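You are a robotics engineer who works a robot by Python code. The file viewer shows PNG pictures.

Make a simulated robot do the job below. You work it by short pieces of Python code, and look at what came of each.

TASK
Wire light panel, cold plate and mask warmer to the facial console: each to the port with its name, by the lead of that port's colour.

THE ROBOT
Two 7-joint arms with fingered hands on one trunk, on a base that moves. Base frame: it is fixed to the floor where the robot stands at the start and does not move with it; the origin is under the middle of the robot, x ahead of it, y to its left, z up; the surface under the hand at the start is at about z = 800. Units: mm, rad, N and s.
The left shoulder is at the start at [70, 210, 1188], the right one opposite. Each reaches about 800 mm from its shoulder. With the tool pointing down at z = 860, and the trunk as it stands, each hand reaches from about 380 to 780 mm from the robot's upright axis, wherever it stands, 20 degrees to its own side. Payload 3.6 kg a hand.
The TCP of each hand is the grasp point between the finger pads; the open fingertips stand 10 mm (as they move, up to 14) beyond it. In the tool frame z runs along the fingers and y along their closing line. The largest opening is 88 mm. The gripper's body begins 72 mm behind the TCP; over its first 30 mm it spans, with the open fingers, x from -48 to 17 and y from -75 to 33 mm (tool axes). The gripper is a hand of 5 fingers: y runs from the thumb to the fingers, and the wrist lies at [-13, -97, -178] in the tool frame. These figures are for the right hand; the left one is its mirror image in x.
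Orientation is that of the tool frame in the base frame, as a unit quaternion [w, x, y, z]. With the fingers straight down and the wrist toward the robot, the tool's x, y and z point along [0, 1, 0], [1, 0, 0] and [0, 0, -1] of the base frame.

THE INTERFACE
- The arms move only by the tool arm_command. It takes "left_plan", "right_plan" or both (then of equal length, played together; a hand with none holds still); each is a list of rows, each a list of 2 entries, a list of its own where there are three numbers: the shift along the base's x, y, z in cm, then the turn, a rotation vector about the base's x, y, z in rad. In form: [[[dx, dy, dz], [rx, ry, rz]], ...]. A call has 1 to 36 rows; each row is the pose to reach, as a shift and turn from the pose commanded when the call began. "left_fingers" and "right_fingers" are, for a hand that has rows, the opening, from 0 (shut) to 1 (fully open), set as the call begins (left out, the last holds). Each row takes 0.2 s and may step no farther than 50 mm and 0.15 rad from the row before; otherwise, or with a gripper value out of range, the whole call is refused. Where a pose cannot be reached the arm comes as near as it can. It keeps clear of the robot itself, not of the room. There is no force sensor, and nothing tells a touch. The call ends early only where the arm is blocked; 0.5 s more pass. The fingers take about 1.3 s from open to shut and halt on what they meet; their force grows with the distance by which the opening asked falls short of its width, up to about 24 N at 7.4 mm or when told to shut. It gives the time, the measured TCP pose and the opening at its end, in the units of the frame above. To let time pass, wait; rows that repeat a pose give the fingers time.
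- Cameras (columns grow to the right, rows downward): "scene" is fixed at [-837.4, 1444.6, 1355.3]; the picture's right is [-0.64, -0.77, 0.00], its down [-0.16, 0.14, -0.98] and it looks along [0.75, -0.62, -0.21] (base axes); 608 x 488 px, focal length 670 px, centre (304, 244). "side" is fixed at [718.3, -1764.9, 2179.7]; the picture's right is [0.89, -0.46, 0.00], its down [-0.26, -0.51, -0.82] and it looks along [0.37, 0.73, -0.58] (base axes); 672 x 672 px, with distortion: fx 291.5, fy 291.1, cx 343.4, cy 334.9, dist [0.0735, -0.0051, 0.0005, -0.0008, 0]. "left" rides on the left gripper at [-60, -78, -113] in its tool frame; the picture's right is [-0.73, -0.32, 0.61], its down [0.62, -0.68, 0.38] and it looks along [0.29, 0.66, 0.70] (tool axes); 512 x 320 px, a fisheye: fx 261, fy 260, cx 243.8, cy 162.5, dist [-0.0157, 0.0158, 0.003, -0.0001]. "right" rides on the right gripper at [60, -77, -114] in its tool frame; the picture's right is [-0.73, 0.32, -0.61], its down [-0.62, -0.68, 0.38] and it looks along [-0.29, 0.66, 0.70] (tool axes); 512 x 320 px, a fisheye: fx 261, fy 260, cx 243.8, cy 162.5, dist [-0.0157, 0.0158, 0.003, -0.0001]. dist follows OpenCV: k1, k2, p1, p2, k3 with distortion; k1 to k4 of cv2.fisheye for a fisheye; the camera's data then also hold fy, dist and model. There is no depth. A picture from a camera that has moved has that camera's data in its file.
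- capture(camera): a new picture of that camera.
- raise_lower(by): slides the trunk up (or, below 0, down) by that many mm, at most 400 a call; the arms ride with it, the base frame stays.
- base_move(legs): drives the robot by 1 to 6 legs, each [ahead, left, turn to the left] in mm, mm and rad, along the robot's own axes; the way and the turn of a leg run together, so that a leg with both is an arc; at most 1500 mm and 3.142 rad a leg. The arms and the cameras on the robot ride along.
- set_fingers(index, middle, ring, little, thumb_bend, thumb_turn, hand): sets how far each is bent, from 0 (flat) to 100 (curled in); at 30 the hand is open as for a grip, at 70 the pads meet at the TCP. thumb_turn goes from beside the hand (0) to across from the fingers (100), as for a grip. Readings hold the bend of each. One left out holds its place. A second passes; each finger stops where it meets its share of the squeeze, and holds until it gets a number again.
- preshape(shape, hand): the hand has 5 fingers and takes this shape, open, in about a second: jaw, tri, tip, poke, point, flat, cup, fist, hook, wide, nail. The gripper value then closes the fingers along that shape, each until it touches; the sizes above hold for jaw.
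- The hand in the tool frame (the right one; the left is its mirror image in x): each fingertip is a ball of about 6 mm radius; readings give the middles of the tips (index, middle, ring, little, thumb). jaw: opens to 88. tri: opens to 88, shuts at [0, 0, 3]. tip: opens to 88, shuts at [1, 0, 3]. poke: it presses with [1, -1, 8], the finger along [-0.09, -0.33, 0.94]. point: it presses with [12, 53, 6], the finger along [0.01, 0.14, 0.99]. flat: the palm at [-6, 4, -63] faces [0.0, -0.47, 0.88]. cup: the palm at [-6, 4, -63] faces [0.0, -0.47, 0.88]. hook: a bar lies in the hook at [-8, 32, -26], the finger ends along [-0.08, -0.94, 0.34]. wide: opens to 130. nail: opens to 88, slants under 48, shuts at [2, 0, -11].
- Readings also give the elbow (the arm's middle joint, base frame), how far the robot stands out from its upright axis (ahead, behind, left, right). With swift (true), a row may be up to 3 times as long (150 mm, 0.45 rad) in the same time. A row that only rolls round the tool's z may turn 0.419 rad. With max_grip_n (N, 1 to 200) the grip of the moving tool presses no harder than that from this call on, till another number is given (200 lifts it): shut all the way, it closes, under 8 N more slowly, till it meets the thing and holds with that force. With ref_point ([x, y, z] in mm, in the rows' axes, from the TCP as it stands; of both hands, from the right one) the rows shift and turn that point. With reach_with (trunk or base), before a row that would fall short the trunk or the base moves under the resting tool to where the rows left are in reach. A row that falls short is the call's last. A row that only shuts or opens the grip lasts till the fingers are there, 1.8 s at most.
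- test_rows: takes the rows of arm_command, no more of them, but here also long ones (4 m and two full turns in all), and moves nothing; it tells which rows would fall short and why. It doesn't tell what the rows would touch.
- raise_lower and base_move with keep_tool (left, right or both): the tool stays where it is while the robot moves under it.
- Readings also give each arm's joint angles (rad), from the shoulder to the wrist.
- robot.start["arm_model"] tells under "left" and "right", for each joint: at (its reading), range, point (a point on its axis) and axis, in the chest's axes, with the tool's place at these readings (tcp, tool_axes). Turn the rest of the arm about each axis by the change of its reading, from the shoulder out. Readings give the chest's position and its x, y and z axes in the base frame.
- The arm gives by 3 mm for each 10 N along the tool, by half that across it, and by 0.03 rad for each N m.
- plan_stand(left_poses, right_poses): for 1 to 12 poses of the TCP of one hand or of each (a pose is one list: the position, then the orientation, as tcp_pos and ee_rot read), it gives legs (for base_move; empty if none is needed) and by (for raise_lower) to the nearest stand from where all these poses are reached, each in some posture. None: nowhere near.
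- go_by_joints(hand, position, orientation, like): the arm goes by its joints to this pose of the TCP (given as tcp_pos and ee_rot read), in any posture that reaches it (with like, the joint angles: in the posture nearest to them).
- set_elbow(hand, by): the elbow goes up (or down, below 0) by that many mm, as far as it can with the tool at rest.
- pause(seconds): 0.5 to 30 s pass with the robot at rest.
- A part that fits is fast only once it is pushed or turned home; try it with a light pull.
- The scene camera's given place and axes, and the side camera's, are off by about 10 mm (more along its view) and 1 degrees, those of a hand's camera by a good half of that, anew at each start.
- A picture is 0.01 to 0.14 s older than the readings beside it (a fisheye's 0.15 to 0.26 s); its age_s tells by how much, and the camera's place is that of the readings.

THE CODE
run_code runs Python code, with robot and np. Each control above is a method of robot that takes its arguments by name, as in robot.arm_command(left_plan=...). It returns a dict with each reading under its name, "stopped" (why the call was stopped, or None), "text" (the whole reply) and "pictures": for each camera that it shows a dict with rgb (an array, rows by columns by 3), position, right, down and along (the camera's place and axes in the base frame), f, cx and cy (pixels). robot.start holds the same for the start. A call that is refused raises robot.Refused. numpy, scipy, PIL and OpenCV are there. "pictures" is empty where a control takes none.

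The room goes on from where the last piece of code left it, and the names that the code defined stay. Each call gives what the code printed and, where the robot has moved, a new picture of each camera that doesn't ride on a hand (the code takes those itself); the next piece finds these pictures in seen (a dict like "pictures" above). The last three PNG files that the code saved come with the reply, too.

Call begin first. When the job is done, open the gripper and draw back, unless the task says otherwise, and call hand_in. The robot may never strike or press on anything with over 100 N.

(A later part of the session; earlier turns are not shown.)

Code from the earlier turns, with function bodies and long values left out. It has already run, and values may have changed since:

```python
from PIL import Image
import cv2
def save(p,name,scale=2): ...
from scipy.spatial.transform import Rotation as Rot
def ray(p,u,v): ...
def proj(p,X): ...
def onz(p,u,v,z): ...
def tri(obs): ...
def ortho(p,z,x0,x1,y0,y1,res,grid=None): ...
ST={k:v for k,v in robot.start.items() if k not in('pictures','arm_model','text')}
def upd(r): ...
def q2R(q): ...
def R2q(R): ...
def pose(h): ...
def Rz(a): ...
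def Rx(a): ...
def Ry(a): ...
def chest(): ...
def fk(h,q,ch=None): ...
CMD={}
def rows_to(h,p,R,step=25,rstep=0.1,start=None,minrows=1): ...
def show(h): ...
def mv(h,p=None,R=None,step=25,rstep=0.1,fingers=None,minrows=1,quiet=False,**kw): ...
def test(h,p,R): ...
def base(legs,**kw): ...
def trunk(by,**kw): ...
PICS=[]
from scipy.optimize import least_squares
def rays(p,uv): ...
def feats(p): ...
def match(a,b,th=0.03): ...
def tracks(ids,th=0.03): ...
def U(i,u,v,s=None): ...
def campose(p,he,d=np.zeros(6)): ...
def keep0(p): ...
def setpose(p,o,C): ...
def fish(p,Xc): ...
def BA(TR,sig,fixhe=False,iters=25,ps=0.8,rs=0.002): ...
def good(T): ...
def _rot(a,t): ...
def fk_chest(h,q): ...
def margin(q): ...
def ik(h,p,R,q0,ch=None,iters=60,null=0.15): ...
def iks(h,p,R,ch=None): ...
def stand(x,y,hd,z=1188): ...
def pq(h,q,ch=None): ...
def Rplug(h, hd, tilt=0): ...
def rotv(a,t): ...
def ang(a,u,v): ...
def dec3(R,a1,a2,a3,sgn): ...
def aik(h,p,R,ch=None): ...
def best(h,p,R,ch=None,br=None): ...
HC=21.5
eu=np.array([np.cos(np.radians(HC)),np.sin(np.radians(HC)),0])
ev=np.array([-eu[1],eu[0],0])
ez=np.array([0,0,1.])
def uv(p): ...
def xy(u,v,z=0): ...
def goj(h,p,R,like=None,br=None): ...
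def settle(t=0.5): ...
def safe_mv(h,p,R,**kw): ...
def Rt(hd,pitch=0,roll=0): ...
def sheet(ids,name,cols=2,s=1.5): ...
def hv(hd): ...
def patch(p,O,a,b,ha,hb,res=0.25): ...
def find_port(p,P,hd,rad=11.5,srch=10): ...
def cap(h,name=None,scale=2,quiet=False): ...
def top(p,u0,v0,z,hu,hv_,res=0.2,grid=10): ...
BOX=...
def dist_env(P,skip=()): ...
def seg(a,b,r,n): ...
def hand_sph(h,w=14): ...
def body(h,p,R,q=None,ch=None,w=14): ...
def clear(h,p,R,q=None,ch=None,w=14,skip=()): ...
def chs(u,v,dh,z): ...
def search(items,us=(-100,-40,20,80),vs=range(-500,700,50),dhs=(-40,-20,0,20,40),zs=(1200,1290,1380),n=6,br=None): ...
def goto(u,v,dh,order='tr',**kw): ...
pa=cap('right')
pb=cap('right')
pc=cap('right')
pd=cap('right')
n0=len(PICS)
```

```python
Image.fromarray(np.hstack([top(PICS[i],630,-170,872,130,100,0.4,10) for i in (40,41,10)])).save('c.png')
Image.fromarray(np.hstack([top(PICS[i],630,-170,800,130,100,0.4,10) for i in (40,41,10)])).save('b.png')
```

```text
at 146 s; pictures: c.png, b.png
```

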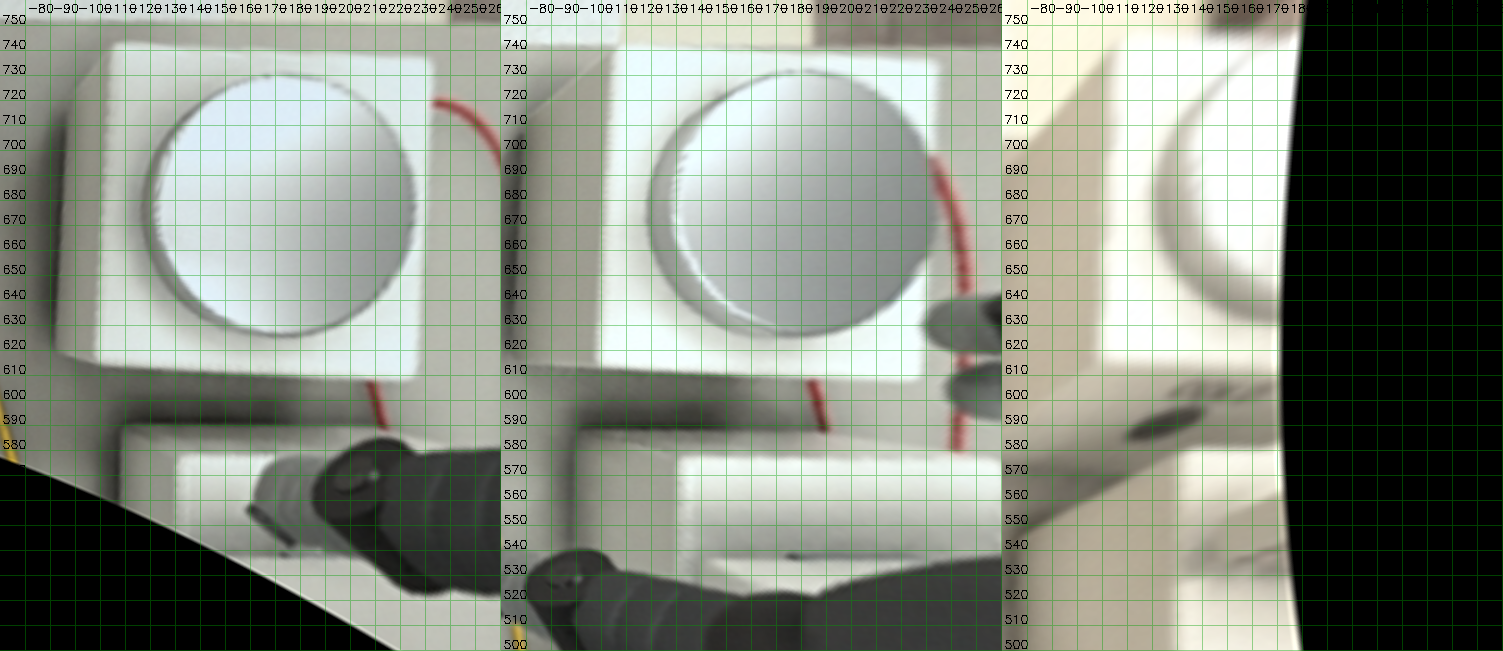

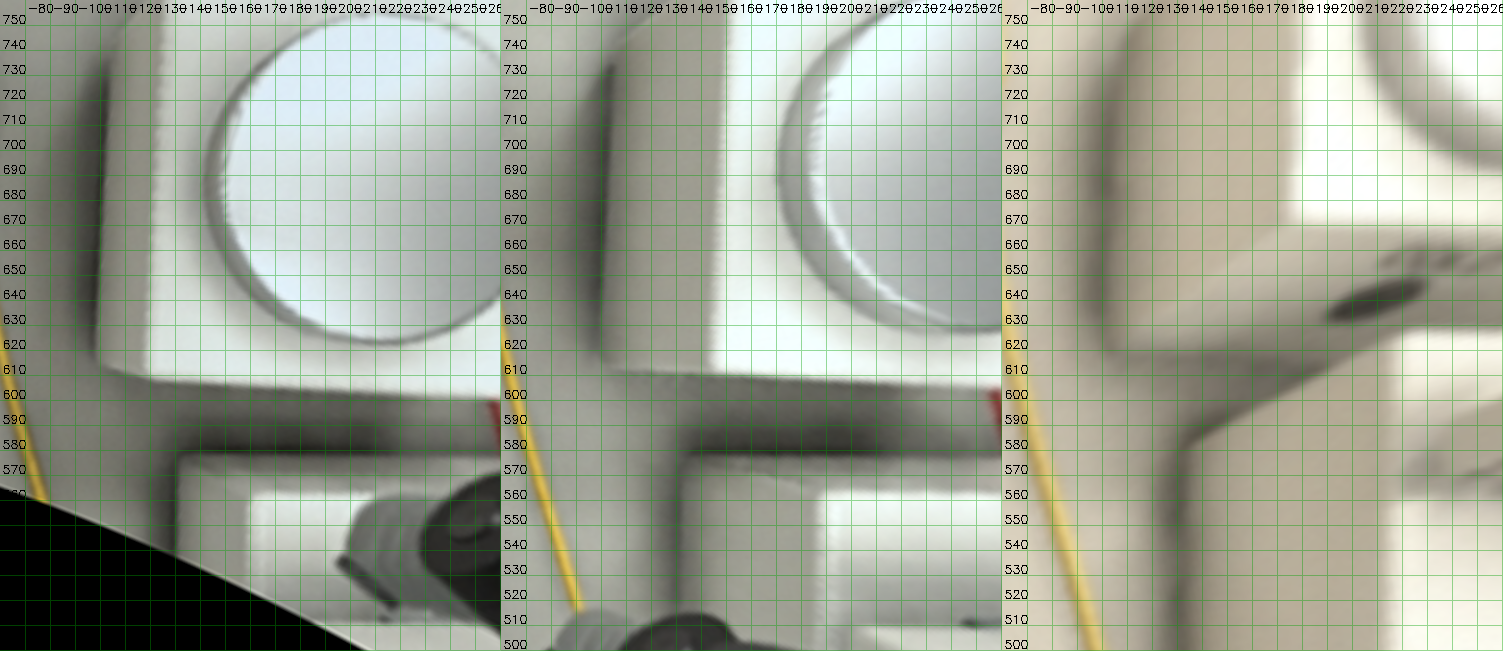

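```python
BOX['cold']=[675,-165,65,65,886,-2.8];BOX['light']=[514,-196,65,65,872,0];BOX['panel']=[530,-198,9,70,984,0]
mv('right',xy(560,-100,1060),Rt(HC-20))
safe_mv('right',xy(510,-260,1070),Rt(HC));settle();p1=cap('right')
safe_mv('right',xy(560,-260,1070),Rt(HC+15));settle();p2=cap('right')
Image.fromarray(np.vstack([np.hstack([top(p,530,-200,z,40,85,0.35,10) for p in (p1,p2,PICS[26])]) for z in(978,983,988)])).save('c.png')
sheet([p1['id'],p2['id']],'a.png')
```

```text
right [ 556.8  109.7 1060.7] x [-0.025, 1.0, -0.006] z [0.003, -0.006, -1.0] w 80.0 q [1.09, 2.51, -1.52, 2.0, 1.33, -0.7, 0.84] elb [213.3, -26.9, 1335.2]
right [ 568.8  -56.8 1071.1] x [-0.363, 0.932, 0.001] z [0.001, 0.002, -1.0] w 80.0 q [1.3, 2.52, -1.64, 1.34, 2.22, -0.86, -0.66] elb [197.8, -43.7, 1290.3]
pic 42 right [ 473.1  -29.7 1178.9]
right [ 615.5  -37.8 1067.6] x [-0.595, 0.804, -0.005] z [0.005, -0.003, -1.0] w 80.0 q [1.41, 2.29, -1.58, 1.01, 2.25, -1.1, -0.97] elb [261.8, -22.6, 1256.7]
pic 43 right [ 515.7  -35.5 1173.8]
at 155 s; pictures: scene, side, c.png, a.png
```

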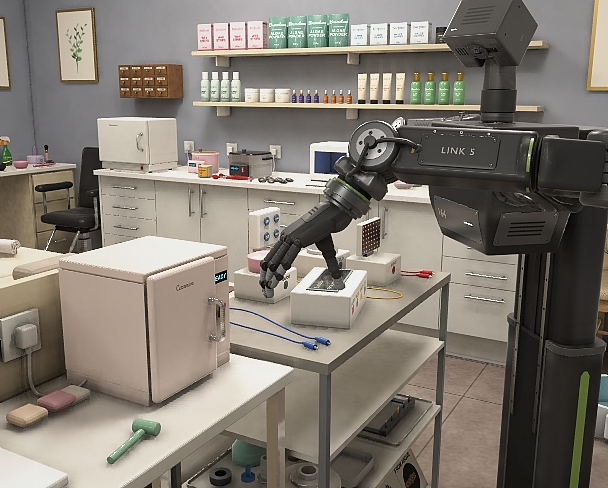

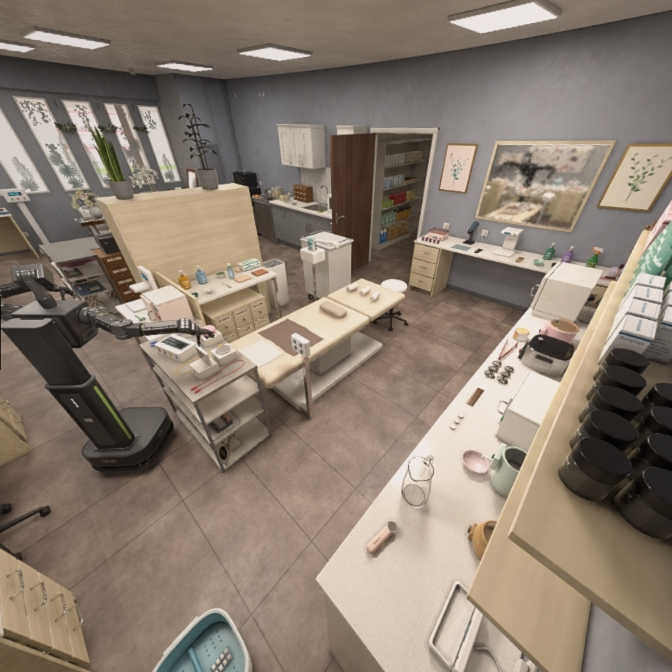

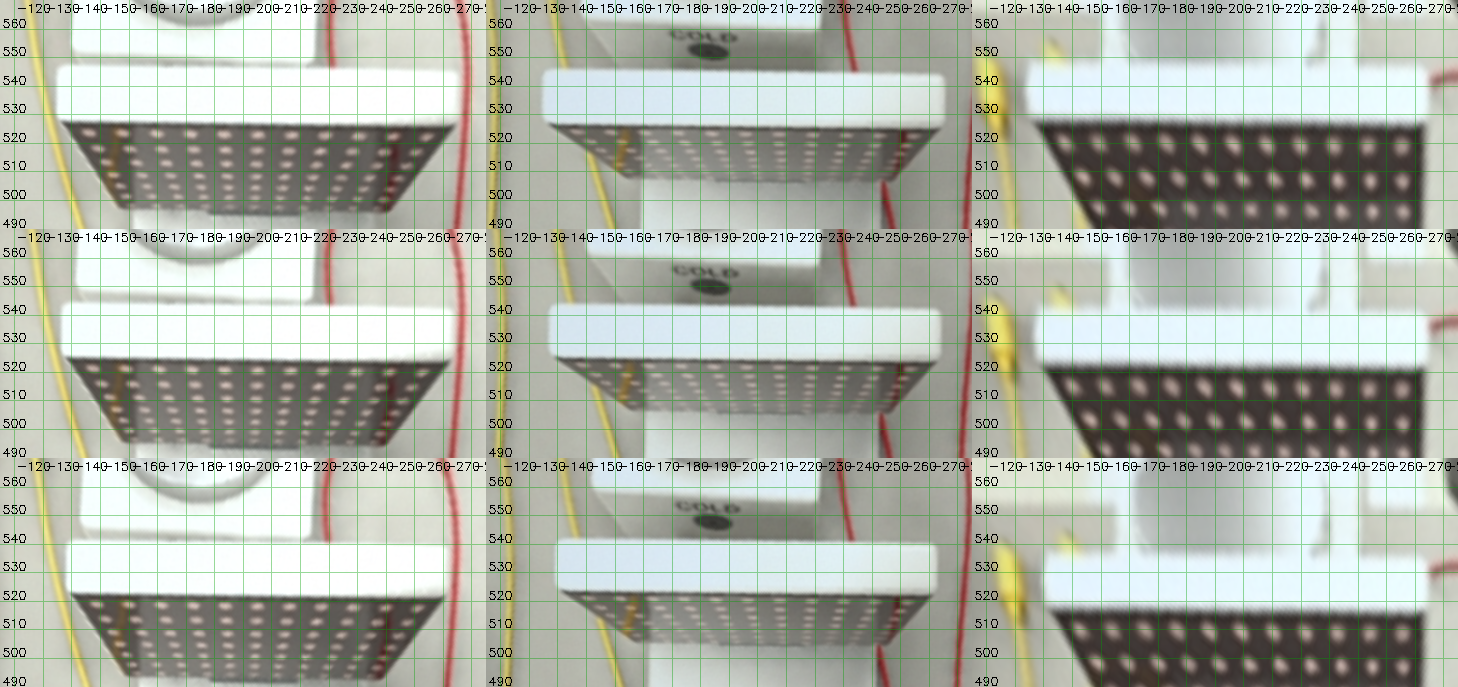

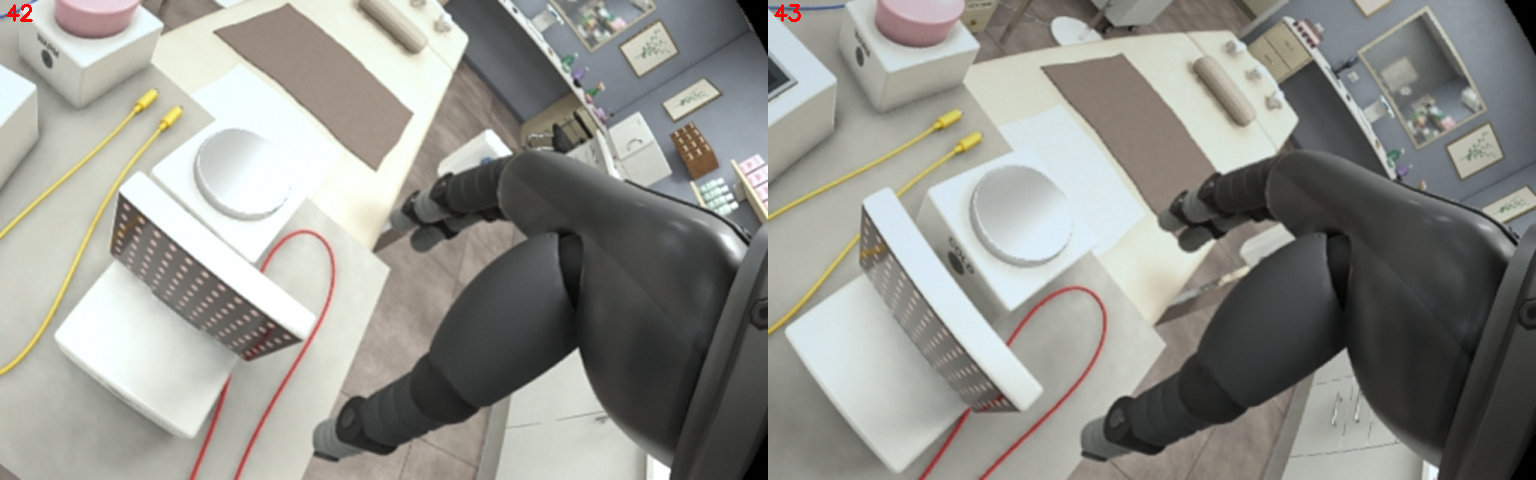

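```python
BOX['panel']=[535.5,-195.5,9.5,70,980,0]
upd(robot.preshape(shape='jaw',hand='right'))
safe_mv('right',xy(535.5,-188,1030),Rt(HC),fingers=50/88)
safe_mv('right',xy(535.5,-188,958),Rt(HC),step=12);settle();print(uv(pose('right')[0]))
pa=cap('right');sa=robot.capture(camera='scene')['pictures']['scene']
mv('right',fingers=0,minrows=8);settle();print(uv(pose('right')[0]),ST['right_fingertips'])
pb=cap('right');sb=robot.capture(camera='scene')['pictures']['scene']
sheet([pa['id'],pb['id']],'a.png')
```

```text
right [ 567.    19.3 1029.5] x [-0.371, 0.929, -0.008] z [0.006, -0.006, -1.0] w 50.6 q [1.21, 2.51, -1.72, 1.63, 2.12, -0.58, -0.42] elb [203.2, -35.4, 1303.6]
right [566.5  19.  958.7] x [-0.371, 0.929, -0.006] z [0.004, -0.005, -1.0] w 50.6 q [1.33, 2.44, -1.92, 1.58, 2.06, -0.46, -0.44] elb [219.3, -41.6, 1271.3]
[ 534.  -189.9  958.7]
pic 44 right [ 469.    47.7 1064.1]
right [567.5  20.9 959.2] x [-0.377, 0.926, -0.008] z [0.002, -0.008, -1.0] w 12.8 q [1.34, 2.44, -1.92, 1.58, 2.06, -0.46, -0.45] elb [218.7, -39.4, 1269.8]
[ 535.7 -188.5  959.2] [[2.4, 12.6, 2.9], [-8.7, 14.0, 2.2], [-22.7, 12.8, -0.1], [-35.6, 13.3, -10.2], [0.0, -13.0, 2.2]]
pic 45 right [ 469.5   46.2 1065.6]
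at 166 s; pictures: scene, side, a.png
```

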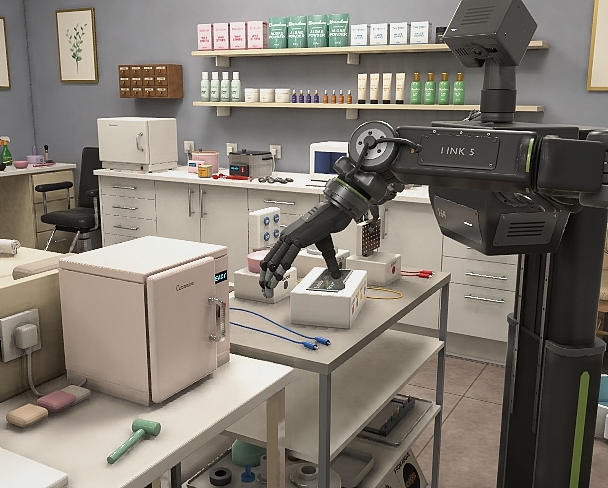

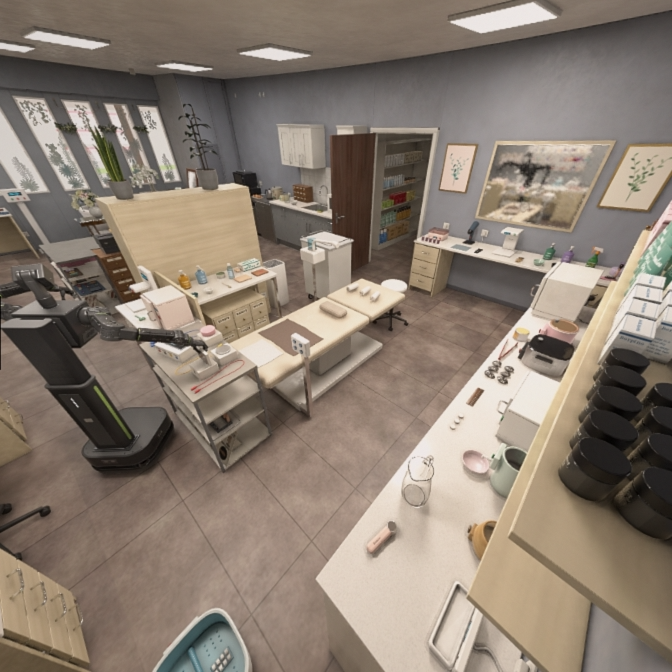

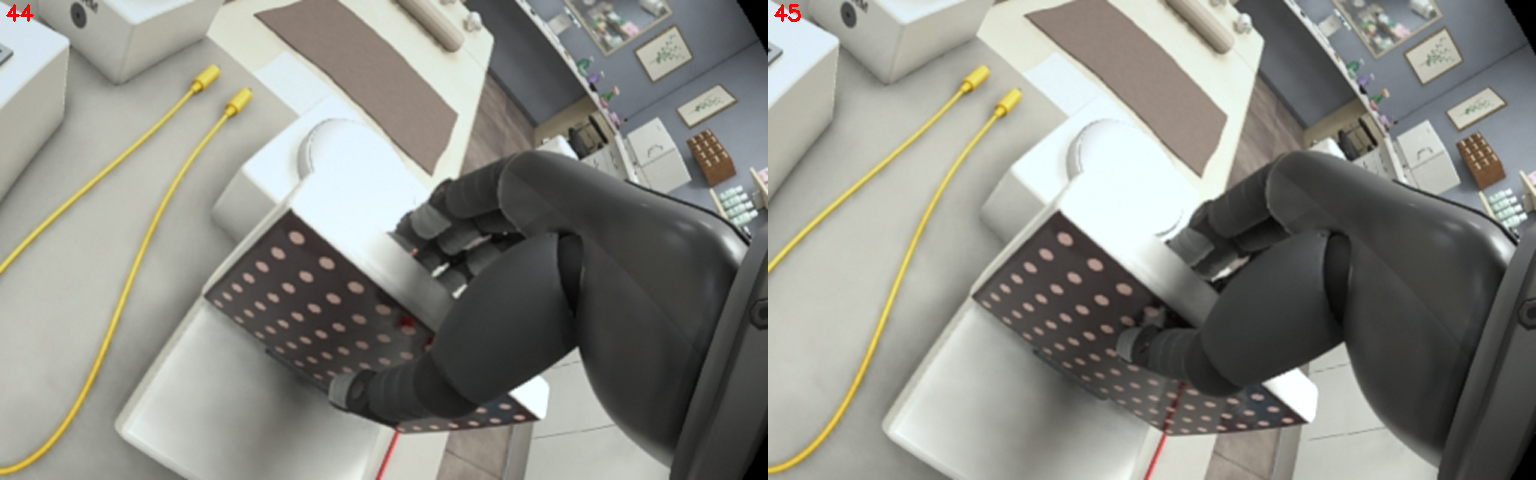

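```python
def flow(a,b,pts,win=21):
    g=[cv2.cvtColor(np.ascontiguousarray(x['rgb']),cv2.COLOR_RGB2GRAY) for x in(a,b)]
    out=[]
    for (u,v) in pts:
        u=int(u);v=int(v);h_=win//2
        t=g[0][v-h_:v+h_+1,u-h_:u+h_+1].astype(np.float32);Wm=np.array([[1,0,u-h_],[0,1,v-h_]],np.float32)
        try:
            _,Wm=cv2.findTransformECC(t,g[1].astype(np.float32),Wm,cv2.MOTION_TRANSLATION,(3,100,1e-6),None,1);out.append((round(float(Wm[0,2]-u+h_),2),round(float(Wm[1,2]-v+h_),2)))
        except Exception as e:out.append(None)
    return out
pts=[((1065-768)/1.5,262/1.5),((1050-768)/1.5,310/1.5),((890-768)/1.5,420/1.5),((975-768)/1.5,77/1.5),(665/1.5,55/1.5)]
p0=CMD['right'][0].copy()
for d in(3,6):
    mv('right',p0-eu*d,step=1.5,quiet=True);settle();pc=cap('right',quiet=True);sc=robot.capture(camera='scene')['pictures']['scene']
    print(d,uv(pose('right')[0]),ST['right_fingertips'],'\n dots,dots,boxcorner,plug,wall',flow(pb,pc,pts),'scene',flow(sb,sc,[(371,245)],11))
sheet([pb['id'],pc['id']],'a.png')
```

```text
3 [ 533.9 -188.2  958.2] [[2.7, 14.7, 3.3], [-8.9, 14.1, 3.9], [-22.8, 14.1, 0.0], [-37.0, 12.6, -9.3], [0.0, -13.0, 2.2]] 
 dots,dots,boxcorner,plug,wall [(0.57, -0.66), (0.59, -0.44), (0.23, -0.38), (0.23, 0.2), (-0.28, 0.44)] scene [(-0.01, 0.0)]
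6 [ 532.3 -188.5  958.7] [[6.1, 13.6, 3.4], [-8.9, 14.1, 3.9], [-22.8, 14.1, 0.0], [-37.0, 12.6, -9.3], [0.0, -13.0, 2.2]] 
 dots,dots,boxcorner,plug,wall [(0.15, -0.63), (0.24, -1.01), (0.77, -1.76), (0.08, -0.03), (-1.34, 0.1)] scene [(-0.58, 0.32)]
at 169 s; pictures: scene, side, a.png
```

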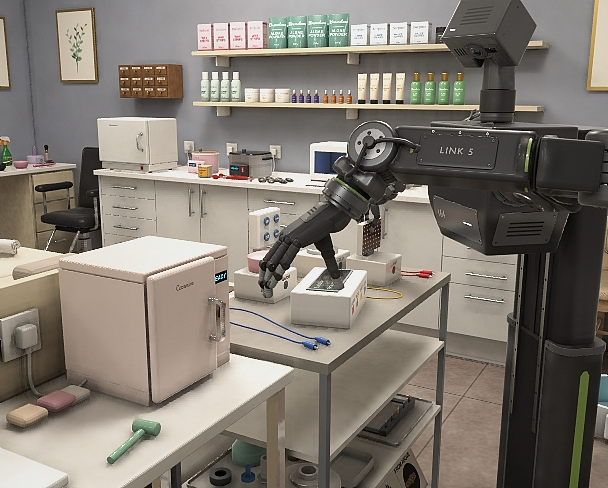

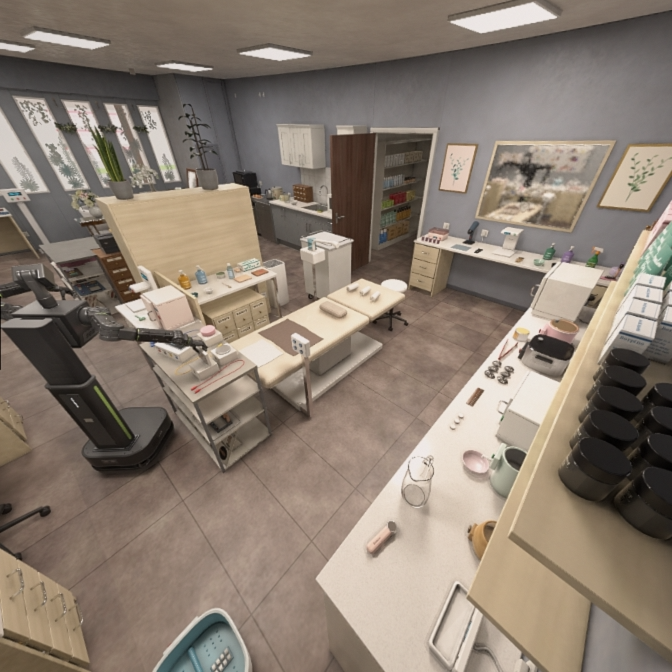

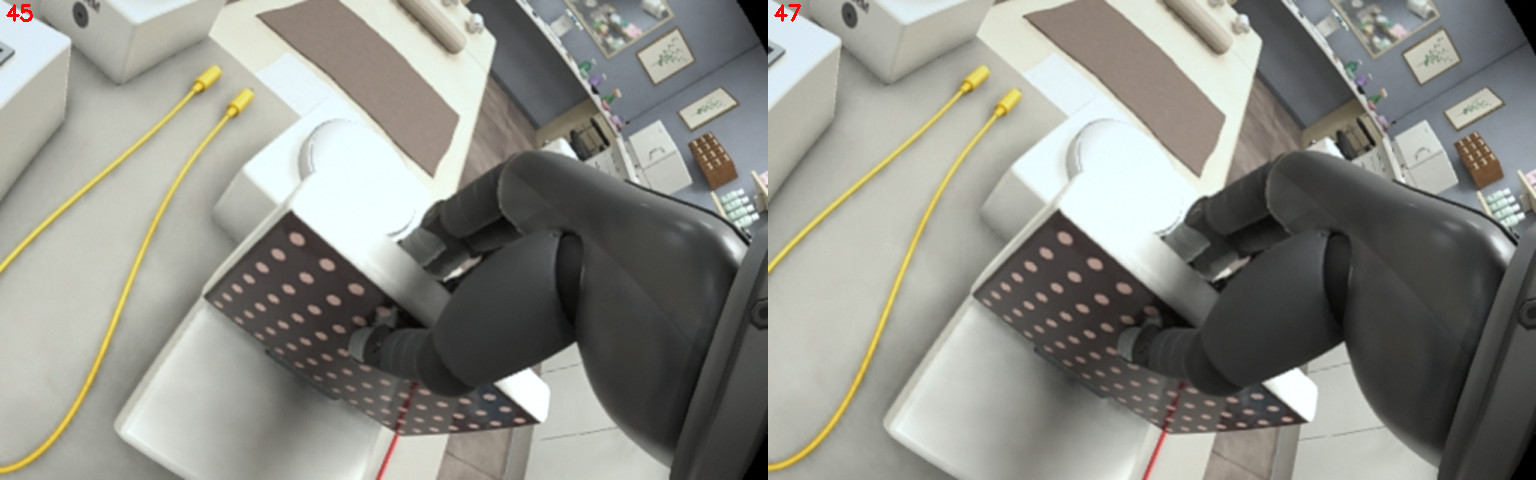

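```python
def relpose(a,b,P,uvs,win=21):
    f=flow(a,b,uvs,win);k=[i for i,x in enumerate(f) if x is not None]
    P=np.array(P)[k];q=np.array([proj(a,P[j])+f[i] for j,i in enumerate(k)])
    C=np.stack([a['right'],a['down'],a['along']],1)
    def res(d):
        return (fish(a,(P-a['position']-d[:3])@(Rot.from_rotvec(d[3:]/1000).as_matrix()@C))-q).ravel()
    s=least_squares(res,np.zeros(6),loss='soft_l1',f_scale=0.2)
    return s.x,np.median(np.abs(s.fun))
def onplane(p,u,v,P0,n):
    o,d=ray(p,u,v);return o+d*((np.array(P0)-o)@n)/(d@n)
room=[((207,77),806),((240,100),806),((80,15),840),((117,78),800),((60,35),885),((432,170),650),((455,115),650),((665,55),None),((707,105),None),((715,155),None),((650,145),None),((480,20),None),((20,462),803),((218,212),800),((12,50),885)]
def rp(a):
    P=[];uvs=[]
    for (u,v),z in room:
        u,v=int(u/1.5),int(v/1.5);u=max(u,11);v=min(max(v,11),308);o,d=ray(a,u,v);P.append(onz(a,u,v,z) if z else o+d*2500);uvs.append((u,v))
    return P,uvs
dots=[(int(u/1.5),int(v/1.5)) for u,v in[(295,240),(325,265),(355,293),(262,268),(305,302),(245,290),(280,325),(330,325),(470,415),(515,412)]]
for b in(PICS[46],PICS[47]):
    d,e=relpose(pb,b,*rp(pb));print('cam vs room',uv(d[:3]),uv(d[3:]),e)
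    P=[onplane(pb,u,v,xy(526,0),eu) for u,v in dots]
    d2,e=relpose(pb,b,P,dots);print('cam vs panel',uv(d2[:3]),uv(d2[3:]),e)
    Pt=xy(526,-195,960)-pb['position'];print(' panel top moved',uv(d[:3]+np.cross(d[3:]/1000,Pt)-d2[:3]-np.cross(d2[3:]/1000,Pt)))
Image.fromarray(np.hstack([cv2.resize(np.ascontiguousarray(s['rgb'][205:295,335:415]),None,fx=8,fy=8,interpolation=cv2.INTER_CUBIC) for s in(sb,sc)])).save('a.png')
```

```text
cam vs room [-0.7 -0.  -0.2] [ 0.3 -2.   1. ] 0.024767672391313056
cam vs panel [-0.8  0.  -0. ] [ 0.3 -1.9  1.2] 0.021999226750622825
 panel top moved [ 0.1 -0.  -0.2]
cam vs room [-3.   0.1  0.8] [-1.1 -4.  -1.8] 0.046655143427226875
cam vs panel [0.9 0.  0.9] [-1.1 11.4 -1.2] 0.04224920182078051
 panel top moved [-2.3 -0.   1. ]
at 169 s; pictures: a.png
```

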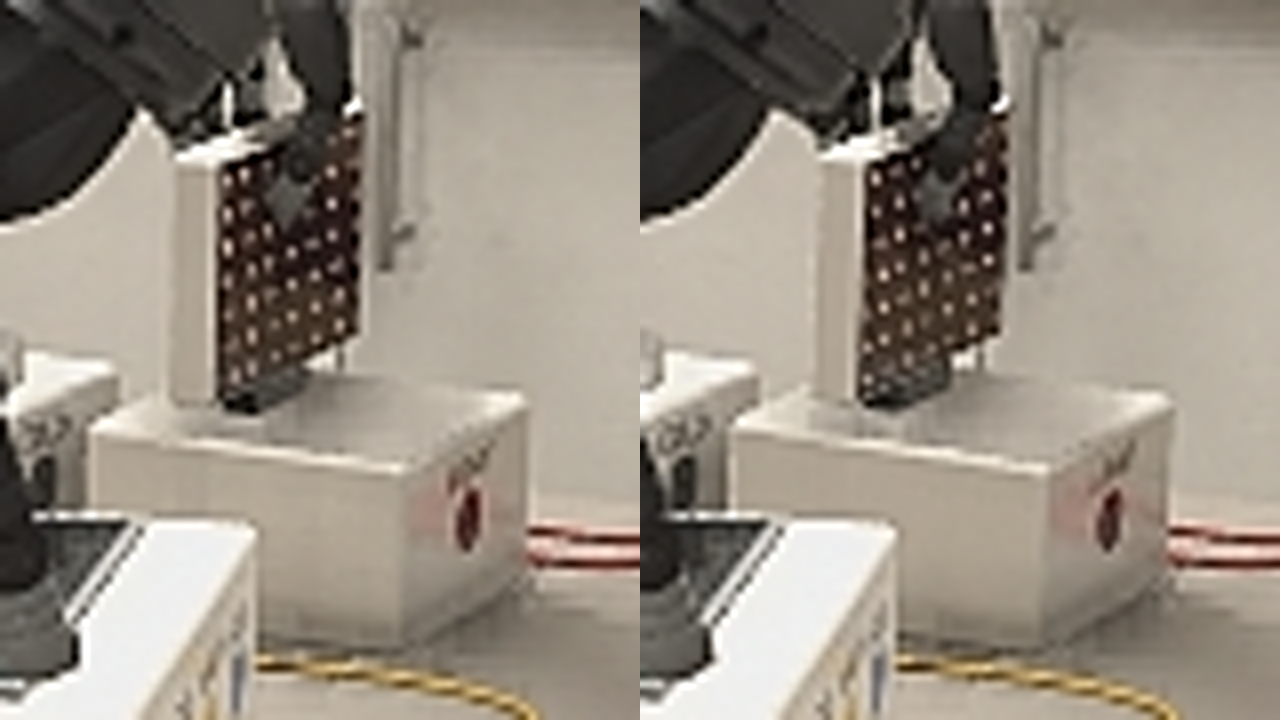

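```python
def track(b):
    d,e=relpose(pb,b,*rp(pb));P=[onplane(pb,u,v,xy(526,0),eu) for u,v in dots];d2,e2=relpose(pb,b,P,dots)
    Pt=xy(526,-195,960)-pb['position']
    print('  hand',uv(d[:3]+np.cross(d[3:]/1000,Pt)),'panel top',uv(d[:3]+np.cross(d[3:]/1000,Pt)-d2[:3]-np.cross(d2[3:]/1000,Pt)),'rot',uv(d[3:]-d2[3:]),round(e,2),round(e2,2))
mv('right',p0,step=1.5,quiet=True);settle();track(cap('right',quiet=True))
for d in(2,4,6,8):
    mv('right',p0+ez*d,step=1,quiet=True);settle();print(d,uv(pose('right')[0]),ST['right_width']);track(cap('right',quiet=True))
```

```text
hand [ 0.3 -0.5  0.1] panel top [-0.1 -0.2 -0. ] rot [ 0.   0.1 -1.9] 0.04 0.03
2 [ 535.6 -189.4  958. ] 12.2
  hand [ 0.6 -0.8  0.3] panel top [-0.1 -0.2 -0.2] rot [ 1.2 -1.  -1.3] 0.04 0.04
4 [ 535.7 -189.3  957.9] 11.7
  hand [ 0.9 -0.6  0.9] panel top [-0.  -0.2  0. ] rot [ 0.8 -0.3 -1.4] 0.06 0.05
6 [ 535.9 -188.6  959.9] 11.5
  hand [ 2.8 -0.6  0.9] panel top [ 1.7  0.2 -0.5] rot [  0.   -1.1 -19.2] 0.1 0.04
8 [ 536.7 -190.5  959.7] 11.3
  hand [ 1.9 -2.   1.9] panel top [ 0.8 -1.2  0.1] rot [ -0.1  -5.2 -26.8] 0.06 0.05
at 175 s; pictures: scene, side
```

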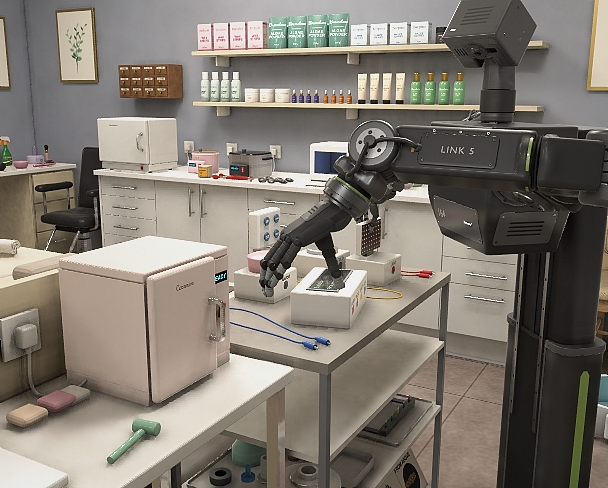

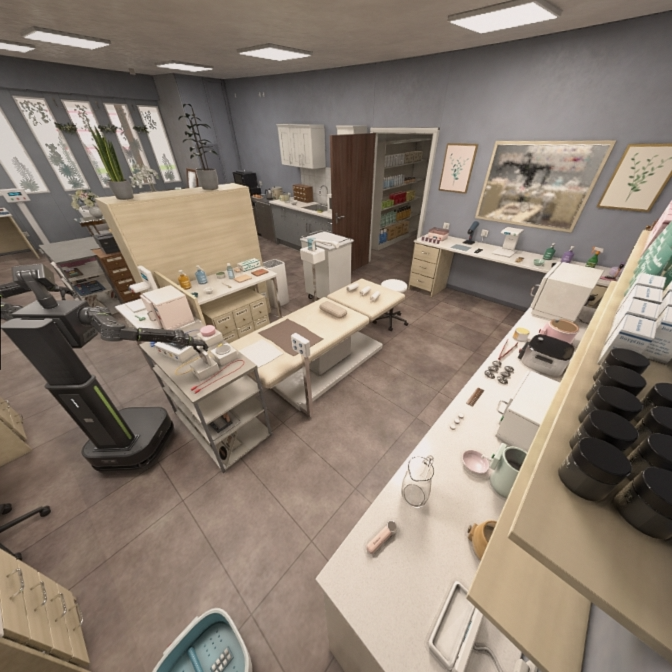

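```python
for d in(11,14):
    mv('right',p0+ez*d,step=1.5,quiet=True);settle();print(d,uv(pose('right')[0]),ST['right_width'],ST['right_fingertips']);pc=cap('right',quiet=True);track(pc)
sc=robot.capture(camera='scene')['pictures']['scene']
Image.fromarray(np.hstack([cv2.resize(np.ascontiguousarray(s['rgb'][205:295,335:415]),None,fx=8,fy=8,interpolation=cv2.INTER_CUBIC) for s in(sb,sc)])).save('a.png')
sheet([pb['id'],pc['id']],'b.png')
```

```text
!! None err 7.525718744968843 time_s: 176.3
left_tcp_pos: [-164.3, 878.0, 1102.8]
left_ee_rot: [-0.002, 0.237, 0.971, 0.0]
left_width: 87.6
left_shape: jaw
left_bend: [30.0, 30.0, 30.0, 30.0, 30.0, 97.0]
left_fingertips: [[-5.0, 48.7, 2.2], [8.7, 49.6, 2.9], [23.1, 50.3, 0.0], [36.6, 48.5, -15.8], [-0.2, -50.9, 1.3]]
left_joint angles: [2.161, 1.34, -2.059, 2.037, 1.297, -1.094, 0.759]
left_elbow: [-476.5, 649.4, 1269.2]
right
11 [ 536.6 -190.5  962.1] 11.0 [[5.9, 13.3, 3.3], [-8.9, 12.1, 2.7], [-21.6, 11.2, 0.3], [-34.7, 9.1, -10.6], [1.3, -15.1, 2.3]]
  hand [ 2.2 -0.9  4. ] panel top [ 5.2 -0.7 -3.1] rot [  7.3  -9.6 -19.3] 0.13 0.55
!! None err 7.16045941357789 time_s: 179.6
left_tcp_pos: [-164.2, 878.1, 1102.7]
left_ee_rot: [-0.002, 0.237, 0.971, 0.0]
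left_width: 87.6
left_shape: jaw
left_bend: [30.0, 30.0, 30.0, 30.0, 30.0, 97.0]
left_fingertips: [[-5.0, 48.7, 2.2], [8.7, 49.6, 2.9], [23.1, 50.3, 0.0], [36.6, 48.5, -15.8], [-0.2, -50.9, 1.3]]
left_joint angles: [2.161, 1.34, -2.059, 2.037, 1.297, -1.094, 0.757]
left_elbow: [-476.5, 649.4, 1269.2]
right
14 [ 534.2 -187.9  979.4] 10.7 [[5.9, 13.3, 3.3], [-8.9, 12.1, 2.7], [-23.0, 10.8, 0.7], [-36.5, 10.1, -11.4], [1.8, -13.8, 2.3]]
  hand [ 33.8   5.3 -47.7] panel top [ 27.    6.8 -50.7] rot [  34.    33.9 -174.7] 0.44 0.0
at 180 s; pictures: scene, side, a.png, b.png
```

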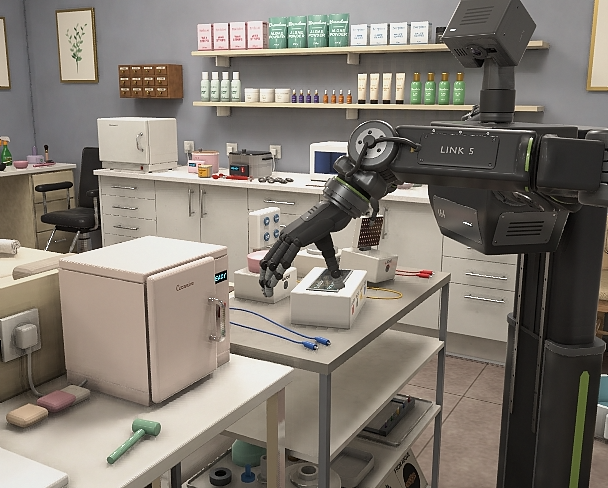

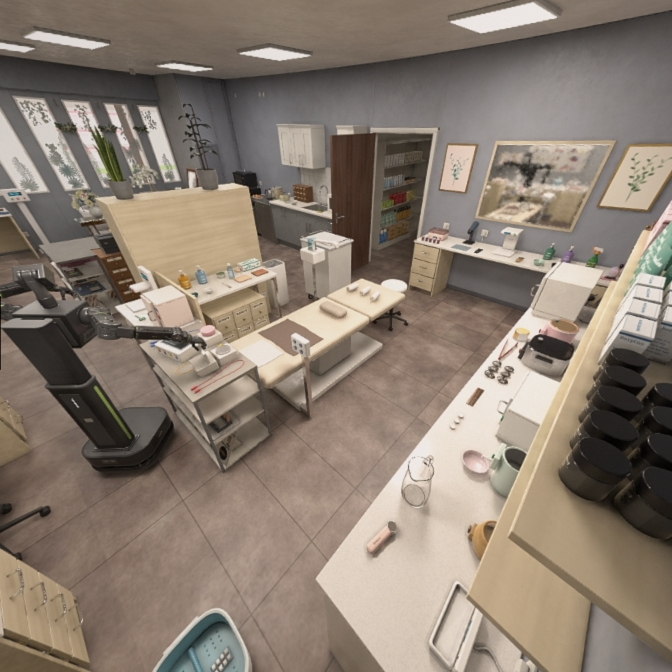

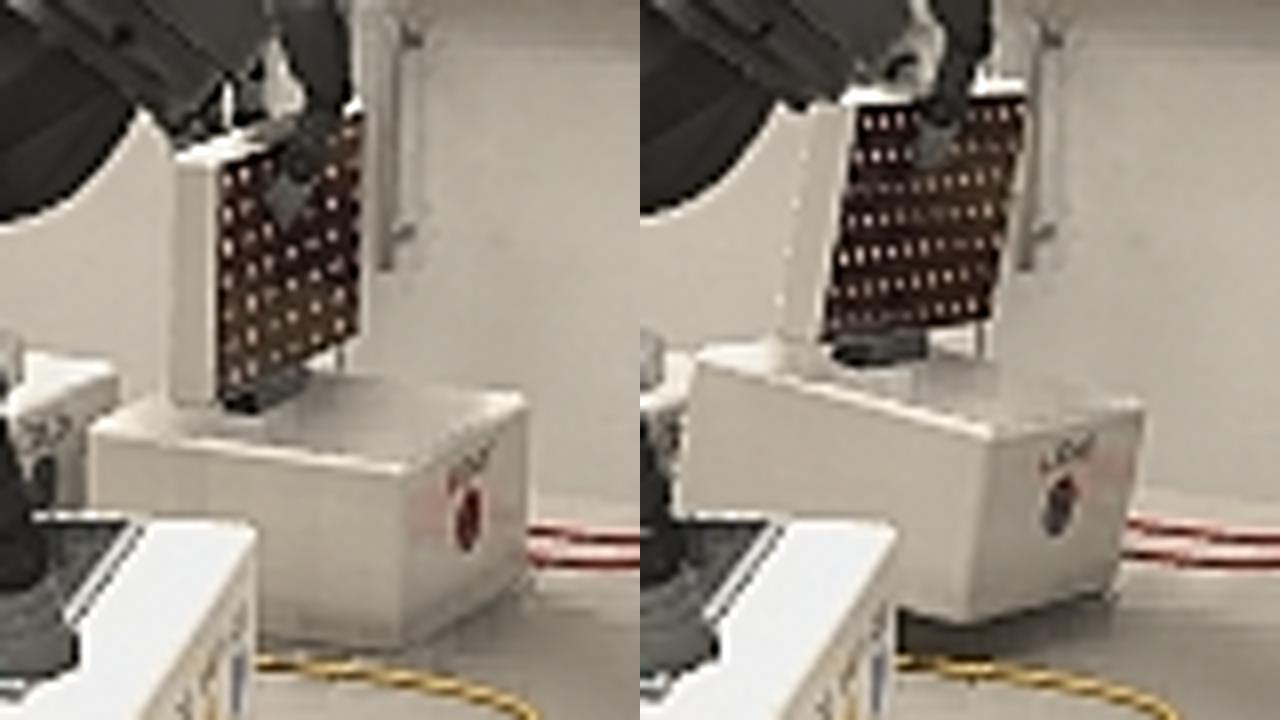

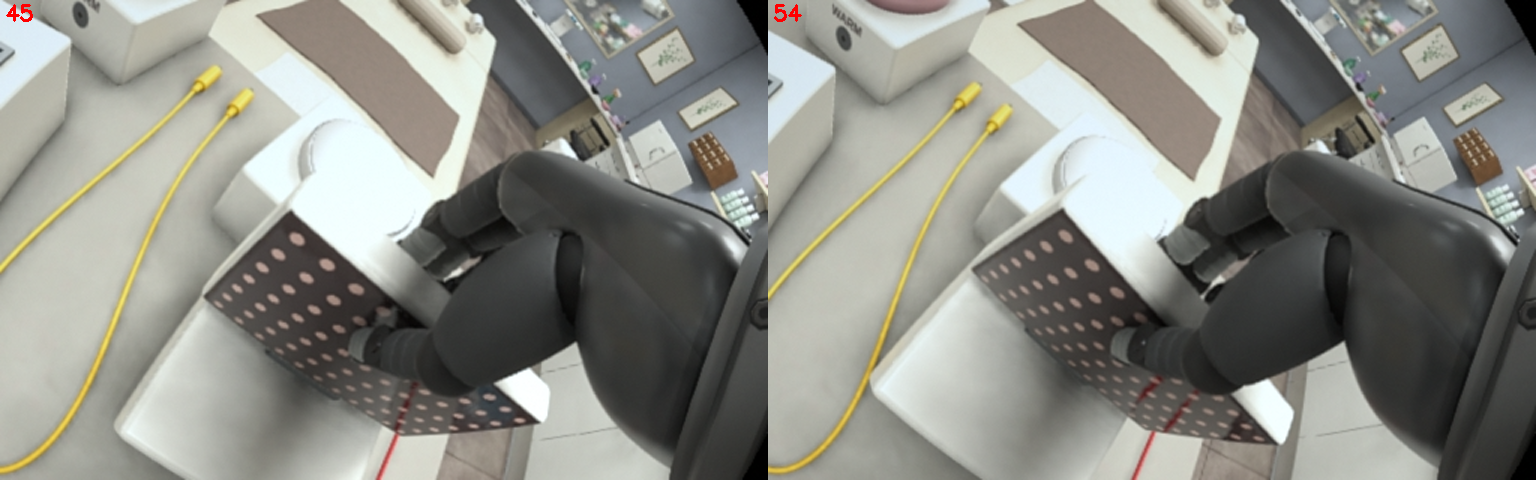

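```python
def s15(u,v):return((u+.5)/1.5-.5,(v+.5)/1.5-.5)
A=[(291,209),(204,294),(541,423),(297,239),(327,265),(356,295)];B=[(1059,210),(972,269),(1283,444),(1066,237),(1093,265),(1118,295),(872,385)]
P=[onplane(pb,*s15(*a),xy(526,0),eu) for a in A]+[onz(pb,*s15(115,425),872)]
print([uv(x) for x in P]);P=np.array(P);q=np.array([s15(u-768,v) for u,v in B])
G0=xy(535.5,-188,956)
def Tm(d,X):return (np.array(X)-G0)@Rot.from_rotvec(d[3:]).as_matrix().T+G0+d[:3]
s=least_squares(lambda d:(proj(pc,Tm(d,P))-q).ravel(),np.array([0,0,20,0,0,0.]));d=s.x
print(uv(d[:3]),uv(np.degrees(d[3:])),s.fun)
for n,c in dict(FL=(449,-131),FR=(449,-261),BL=(579,-131),BR=(579,-261)).items():print(n,uv(Tm(d,xy(*c,800))),uv(Tm(d,xy(*c,872))))
def rel(h,dp,n=None,rv=(0,0,0),step=2,**kw):
    dp=np.array(dp,float);rv=np.array(rv,float);n=n or max(1,int(np.ceil(np.linalg.norm(dp)/step)),int(np.ceil(np.linalg.norm(rv)/0.05)))
    r=upd(robot.arm_command(**{h+'_plan':[[list(map(float,dp*i/n/10)),list(map(float,rv*i/n))] for i in range(1,n+1)]},**kw))
    if h in CMD:CMD[h]=(CMD[h][0]+dp,Rot.from_rotvec(rv).as_matrix()@CMD[h][1])
    if r['stopped']:print('!!',r['stopped']);CMD.pop(h,None)
    return r
```

```text
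[array([ 526. , -138.6,  980.4]), array([ 526. , -138.3,  892. ]), array([ 526. , -281.2,  977.8]), array([ 526. , -146.6,  971.5]), array([ 526. , -159.2,  971.2]), array([ 526. , -173.8,  968.6]), array([ 452.2, -138.9,  872. ])]
[-0.6  3.7 17.5] [ 5.5 -6.3 -4.8] [ 1.5 -1.1  0.6 -0.2  0.2 -0.7 -0.7 -0.2 -0.9  0.4 -0.6  1.7  0.   0.1]
FL [ 471.3 -105.9  815.8] [ 463.2 -112.5  887. ]
FR [ 461.2 -234.9  802.7] [ 453.1 -241.5  874. ]
BL [ 600.1 -117.4  829.4] [ 591.9 -123.9  900.7]
BR [ 590.  -246.3  816.4] [ 581.9 -252.9  887.6]
at 180 s; pictures: none, as the robot has not moved
```

```python
BOX['cold']=[676,-175,65,65,886,-2.8]
print(robot.test_rows(right_plan=[[list(xy(-55,-17,4)/10),[0,0,0.084]],[list(xy(-40,-1,-23)/10),[0,0,0.084]]])['text'][:200])
rel('right',ez*5,step=1.5)
rel('right',xy(-55,-17),rv=(0,0,0.084),step=3);settle(1);show('right');print(uv(pose('right')[0]),ST['right_fingertips'])
pe=cap('right','right.png',2.5);sc=robot.capture(camera='scene')['pictures']['scene']
Image.fromarray(np.hstack([cv2.resize(np.ascontiguousarray(s['rgb'][205:295,335:435]),None,fx=7,fy=7,interpolation=cv2.INTER_CUBIC) for s in(sb,sc)])).save('a.png')
```

```text
every row is in reach
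right fingertips at the last pose, as now bent (base frame): [[537.0, 18.0, 953.0], [543.0, 4.0, 953.0], [547.0, -10.0, 955.0], [553.0, -21.0, 967.0], [515.0, 2.0, 953.0]]
right [519.9 -14.2 985. ] x [-0.441, 0.898, -0.001] z [0.003, 0.001, -1.0] w 10.6 q [1.14, 2.57, -1.94, 1.65, 2.61, -0.46, -0.99] elb [189.1, -36.8, 1317.9]
[ 478.5 -203.8  985. ] [[5.9, 13.3, 3.3], [-8.9, 12.1, 2.7], [-23.3, 10.1, 0.1], [-36.5, 10.1, -11.4], [1.8, -13.8, 2.3]]
pic 55 right [ 421.4    5.2 1091. ]
at 187 s; pictures: scene, side, right.png, a.png
```

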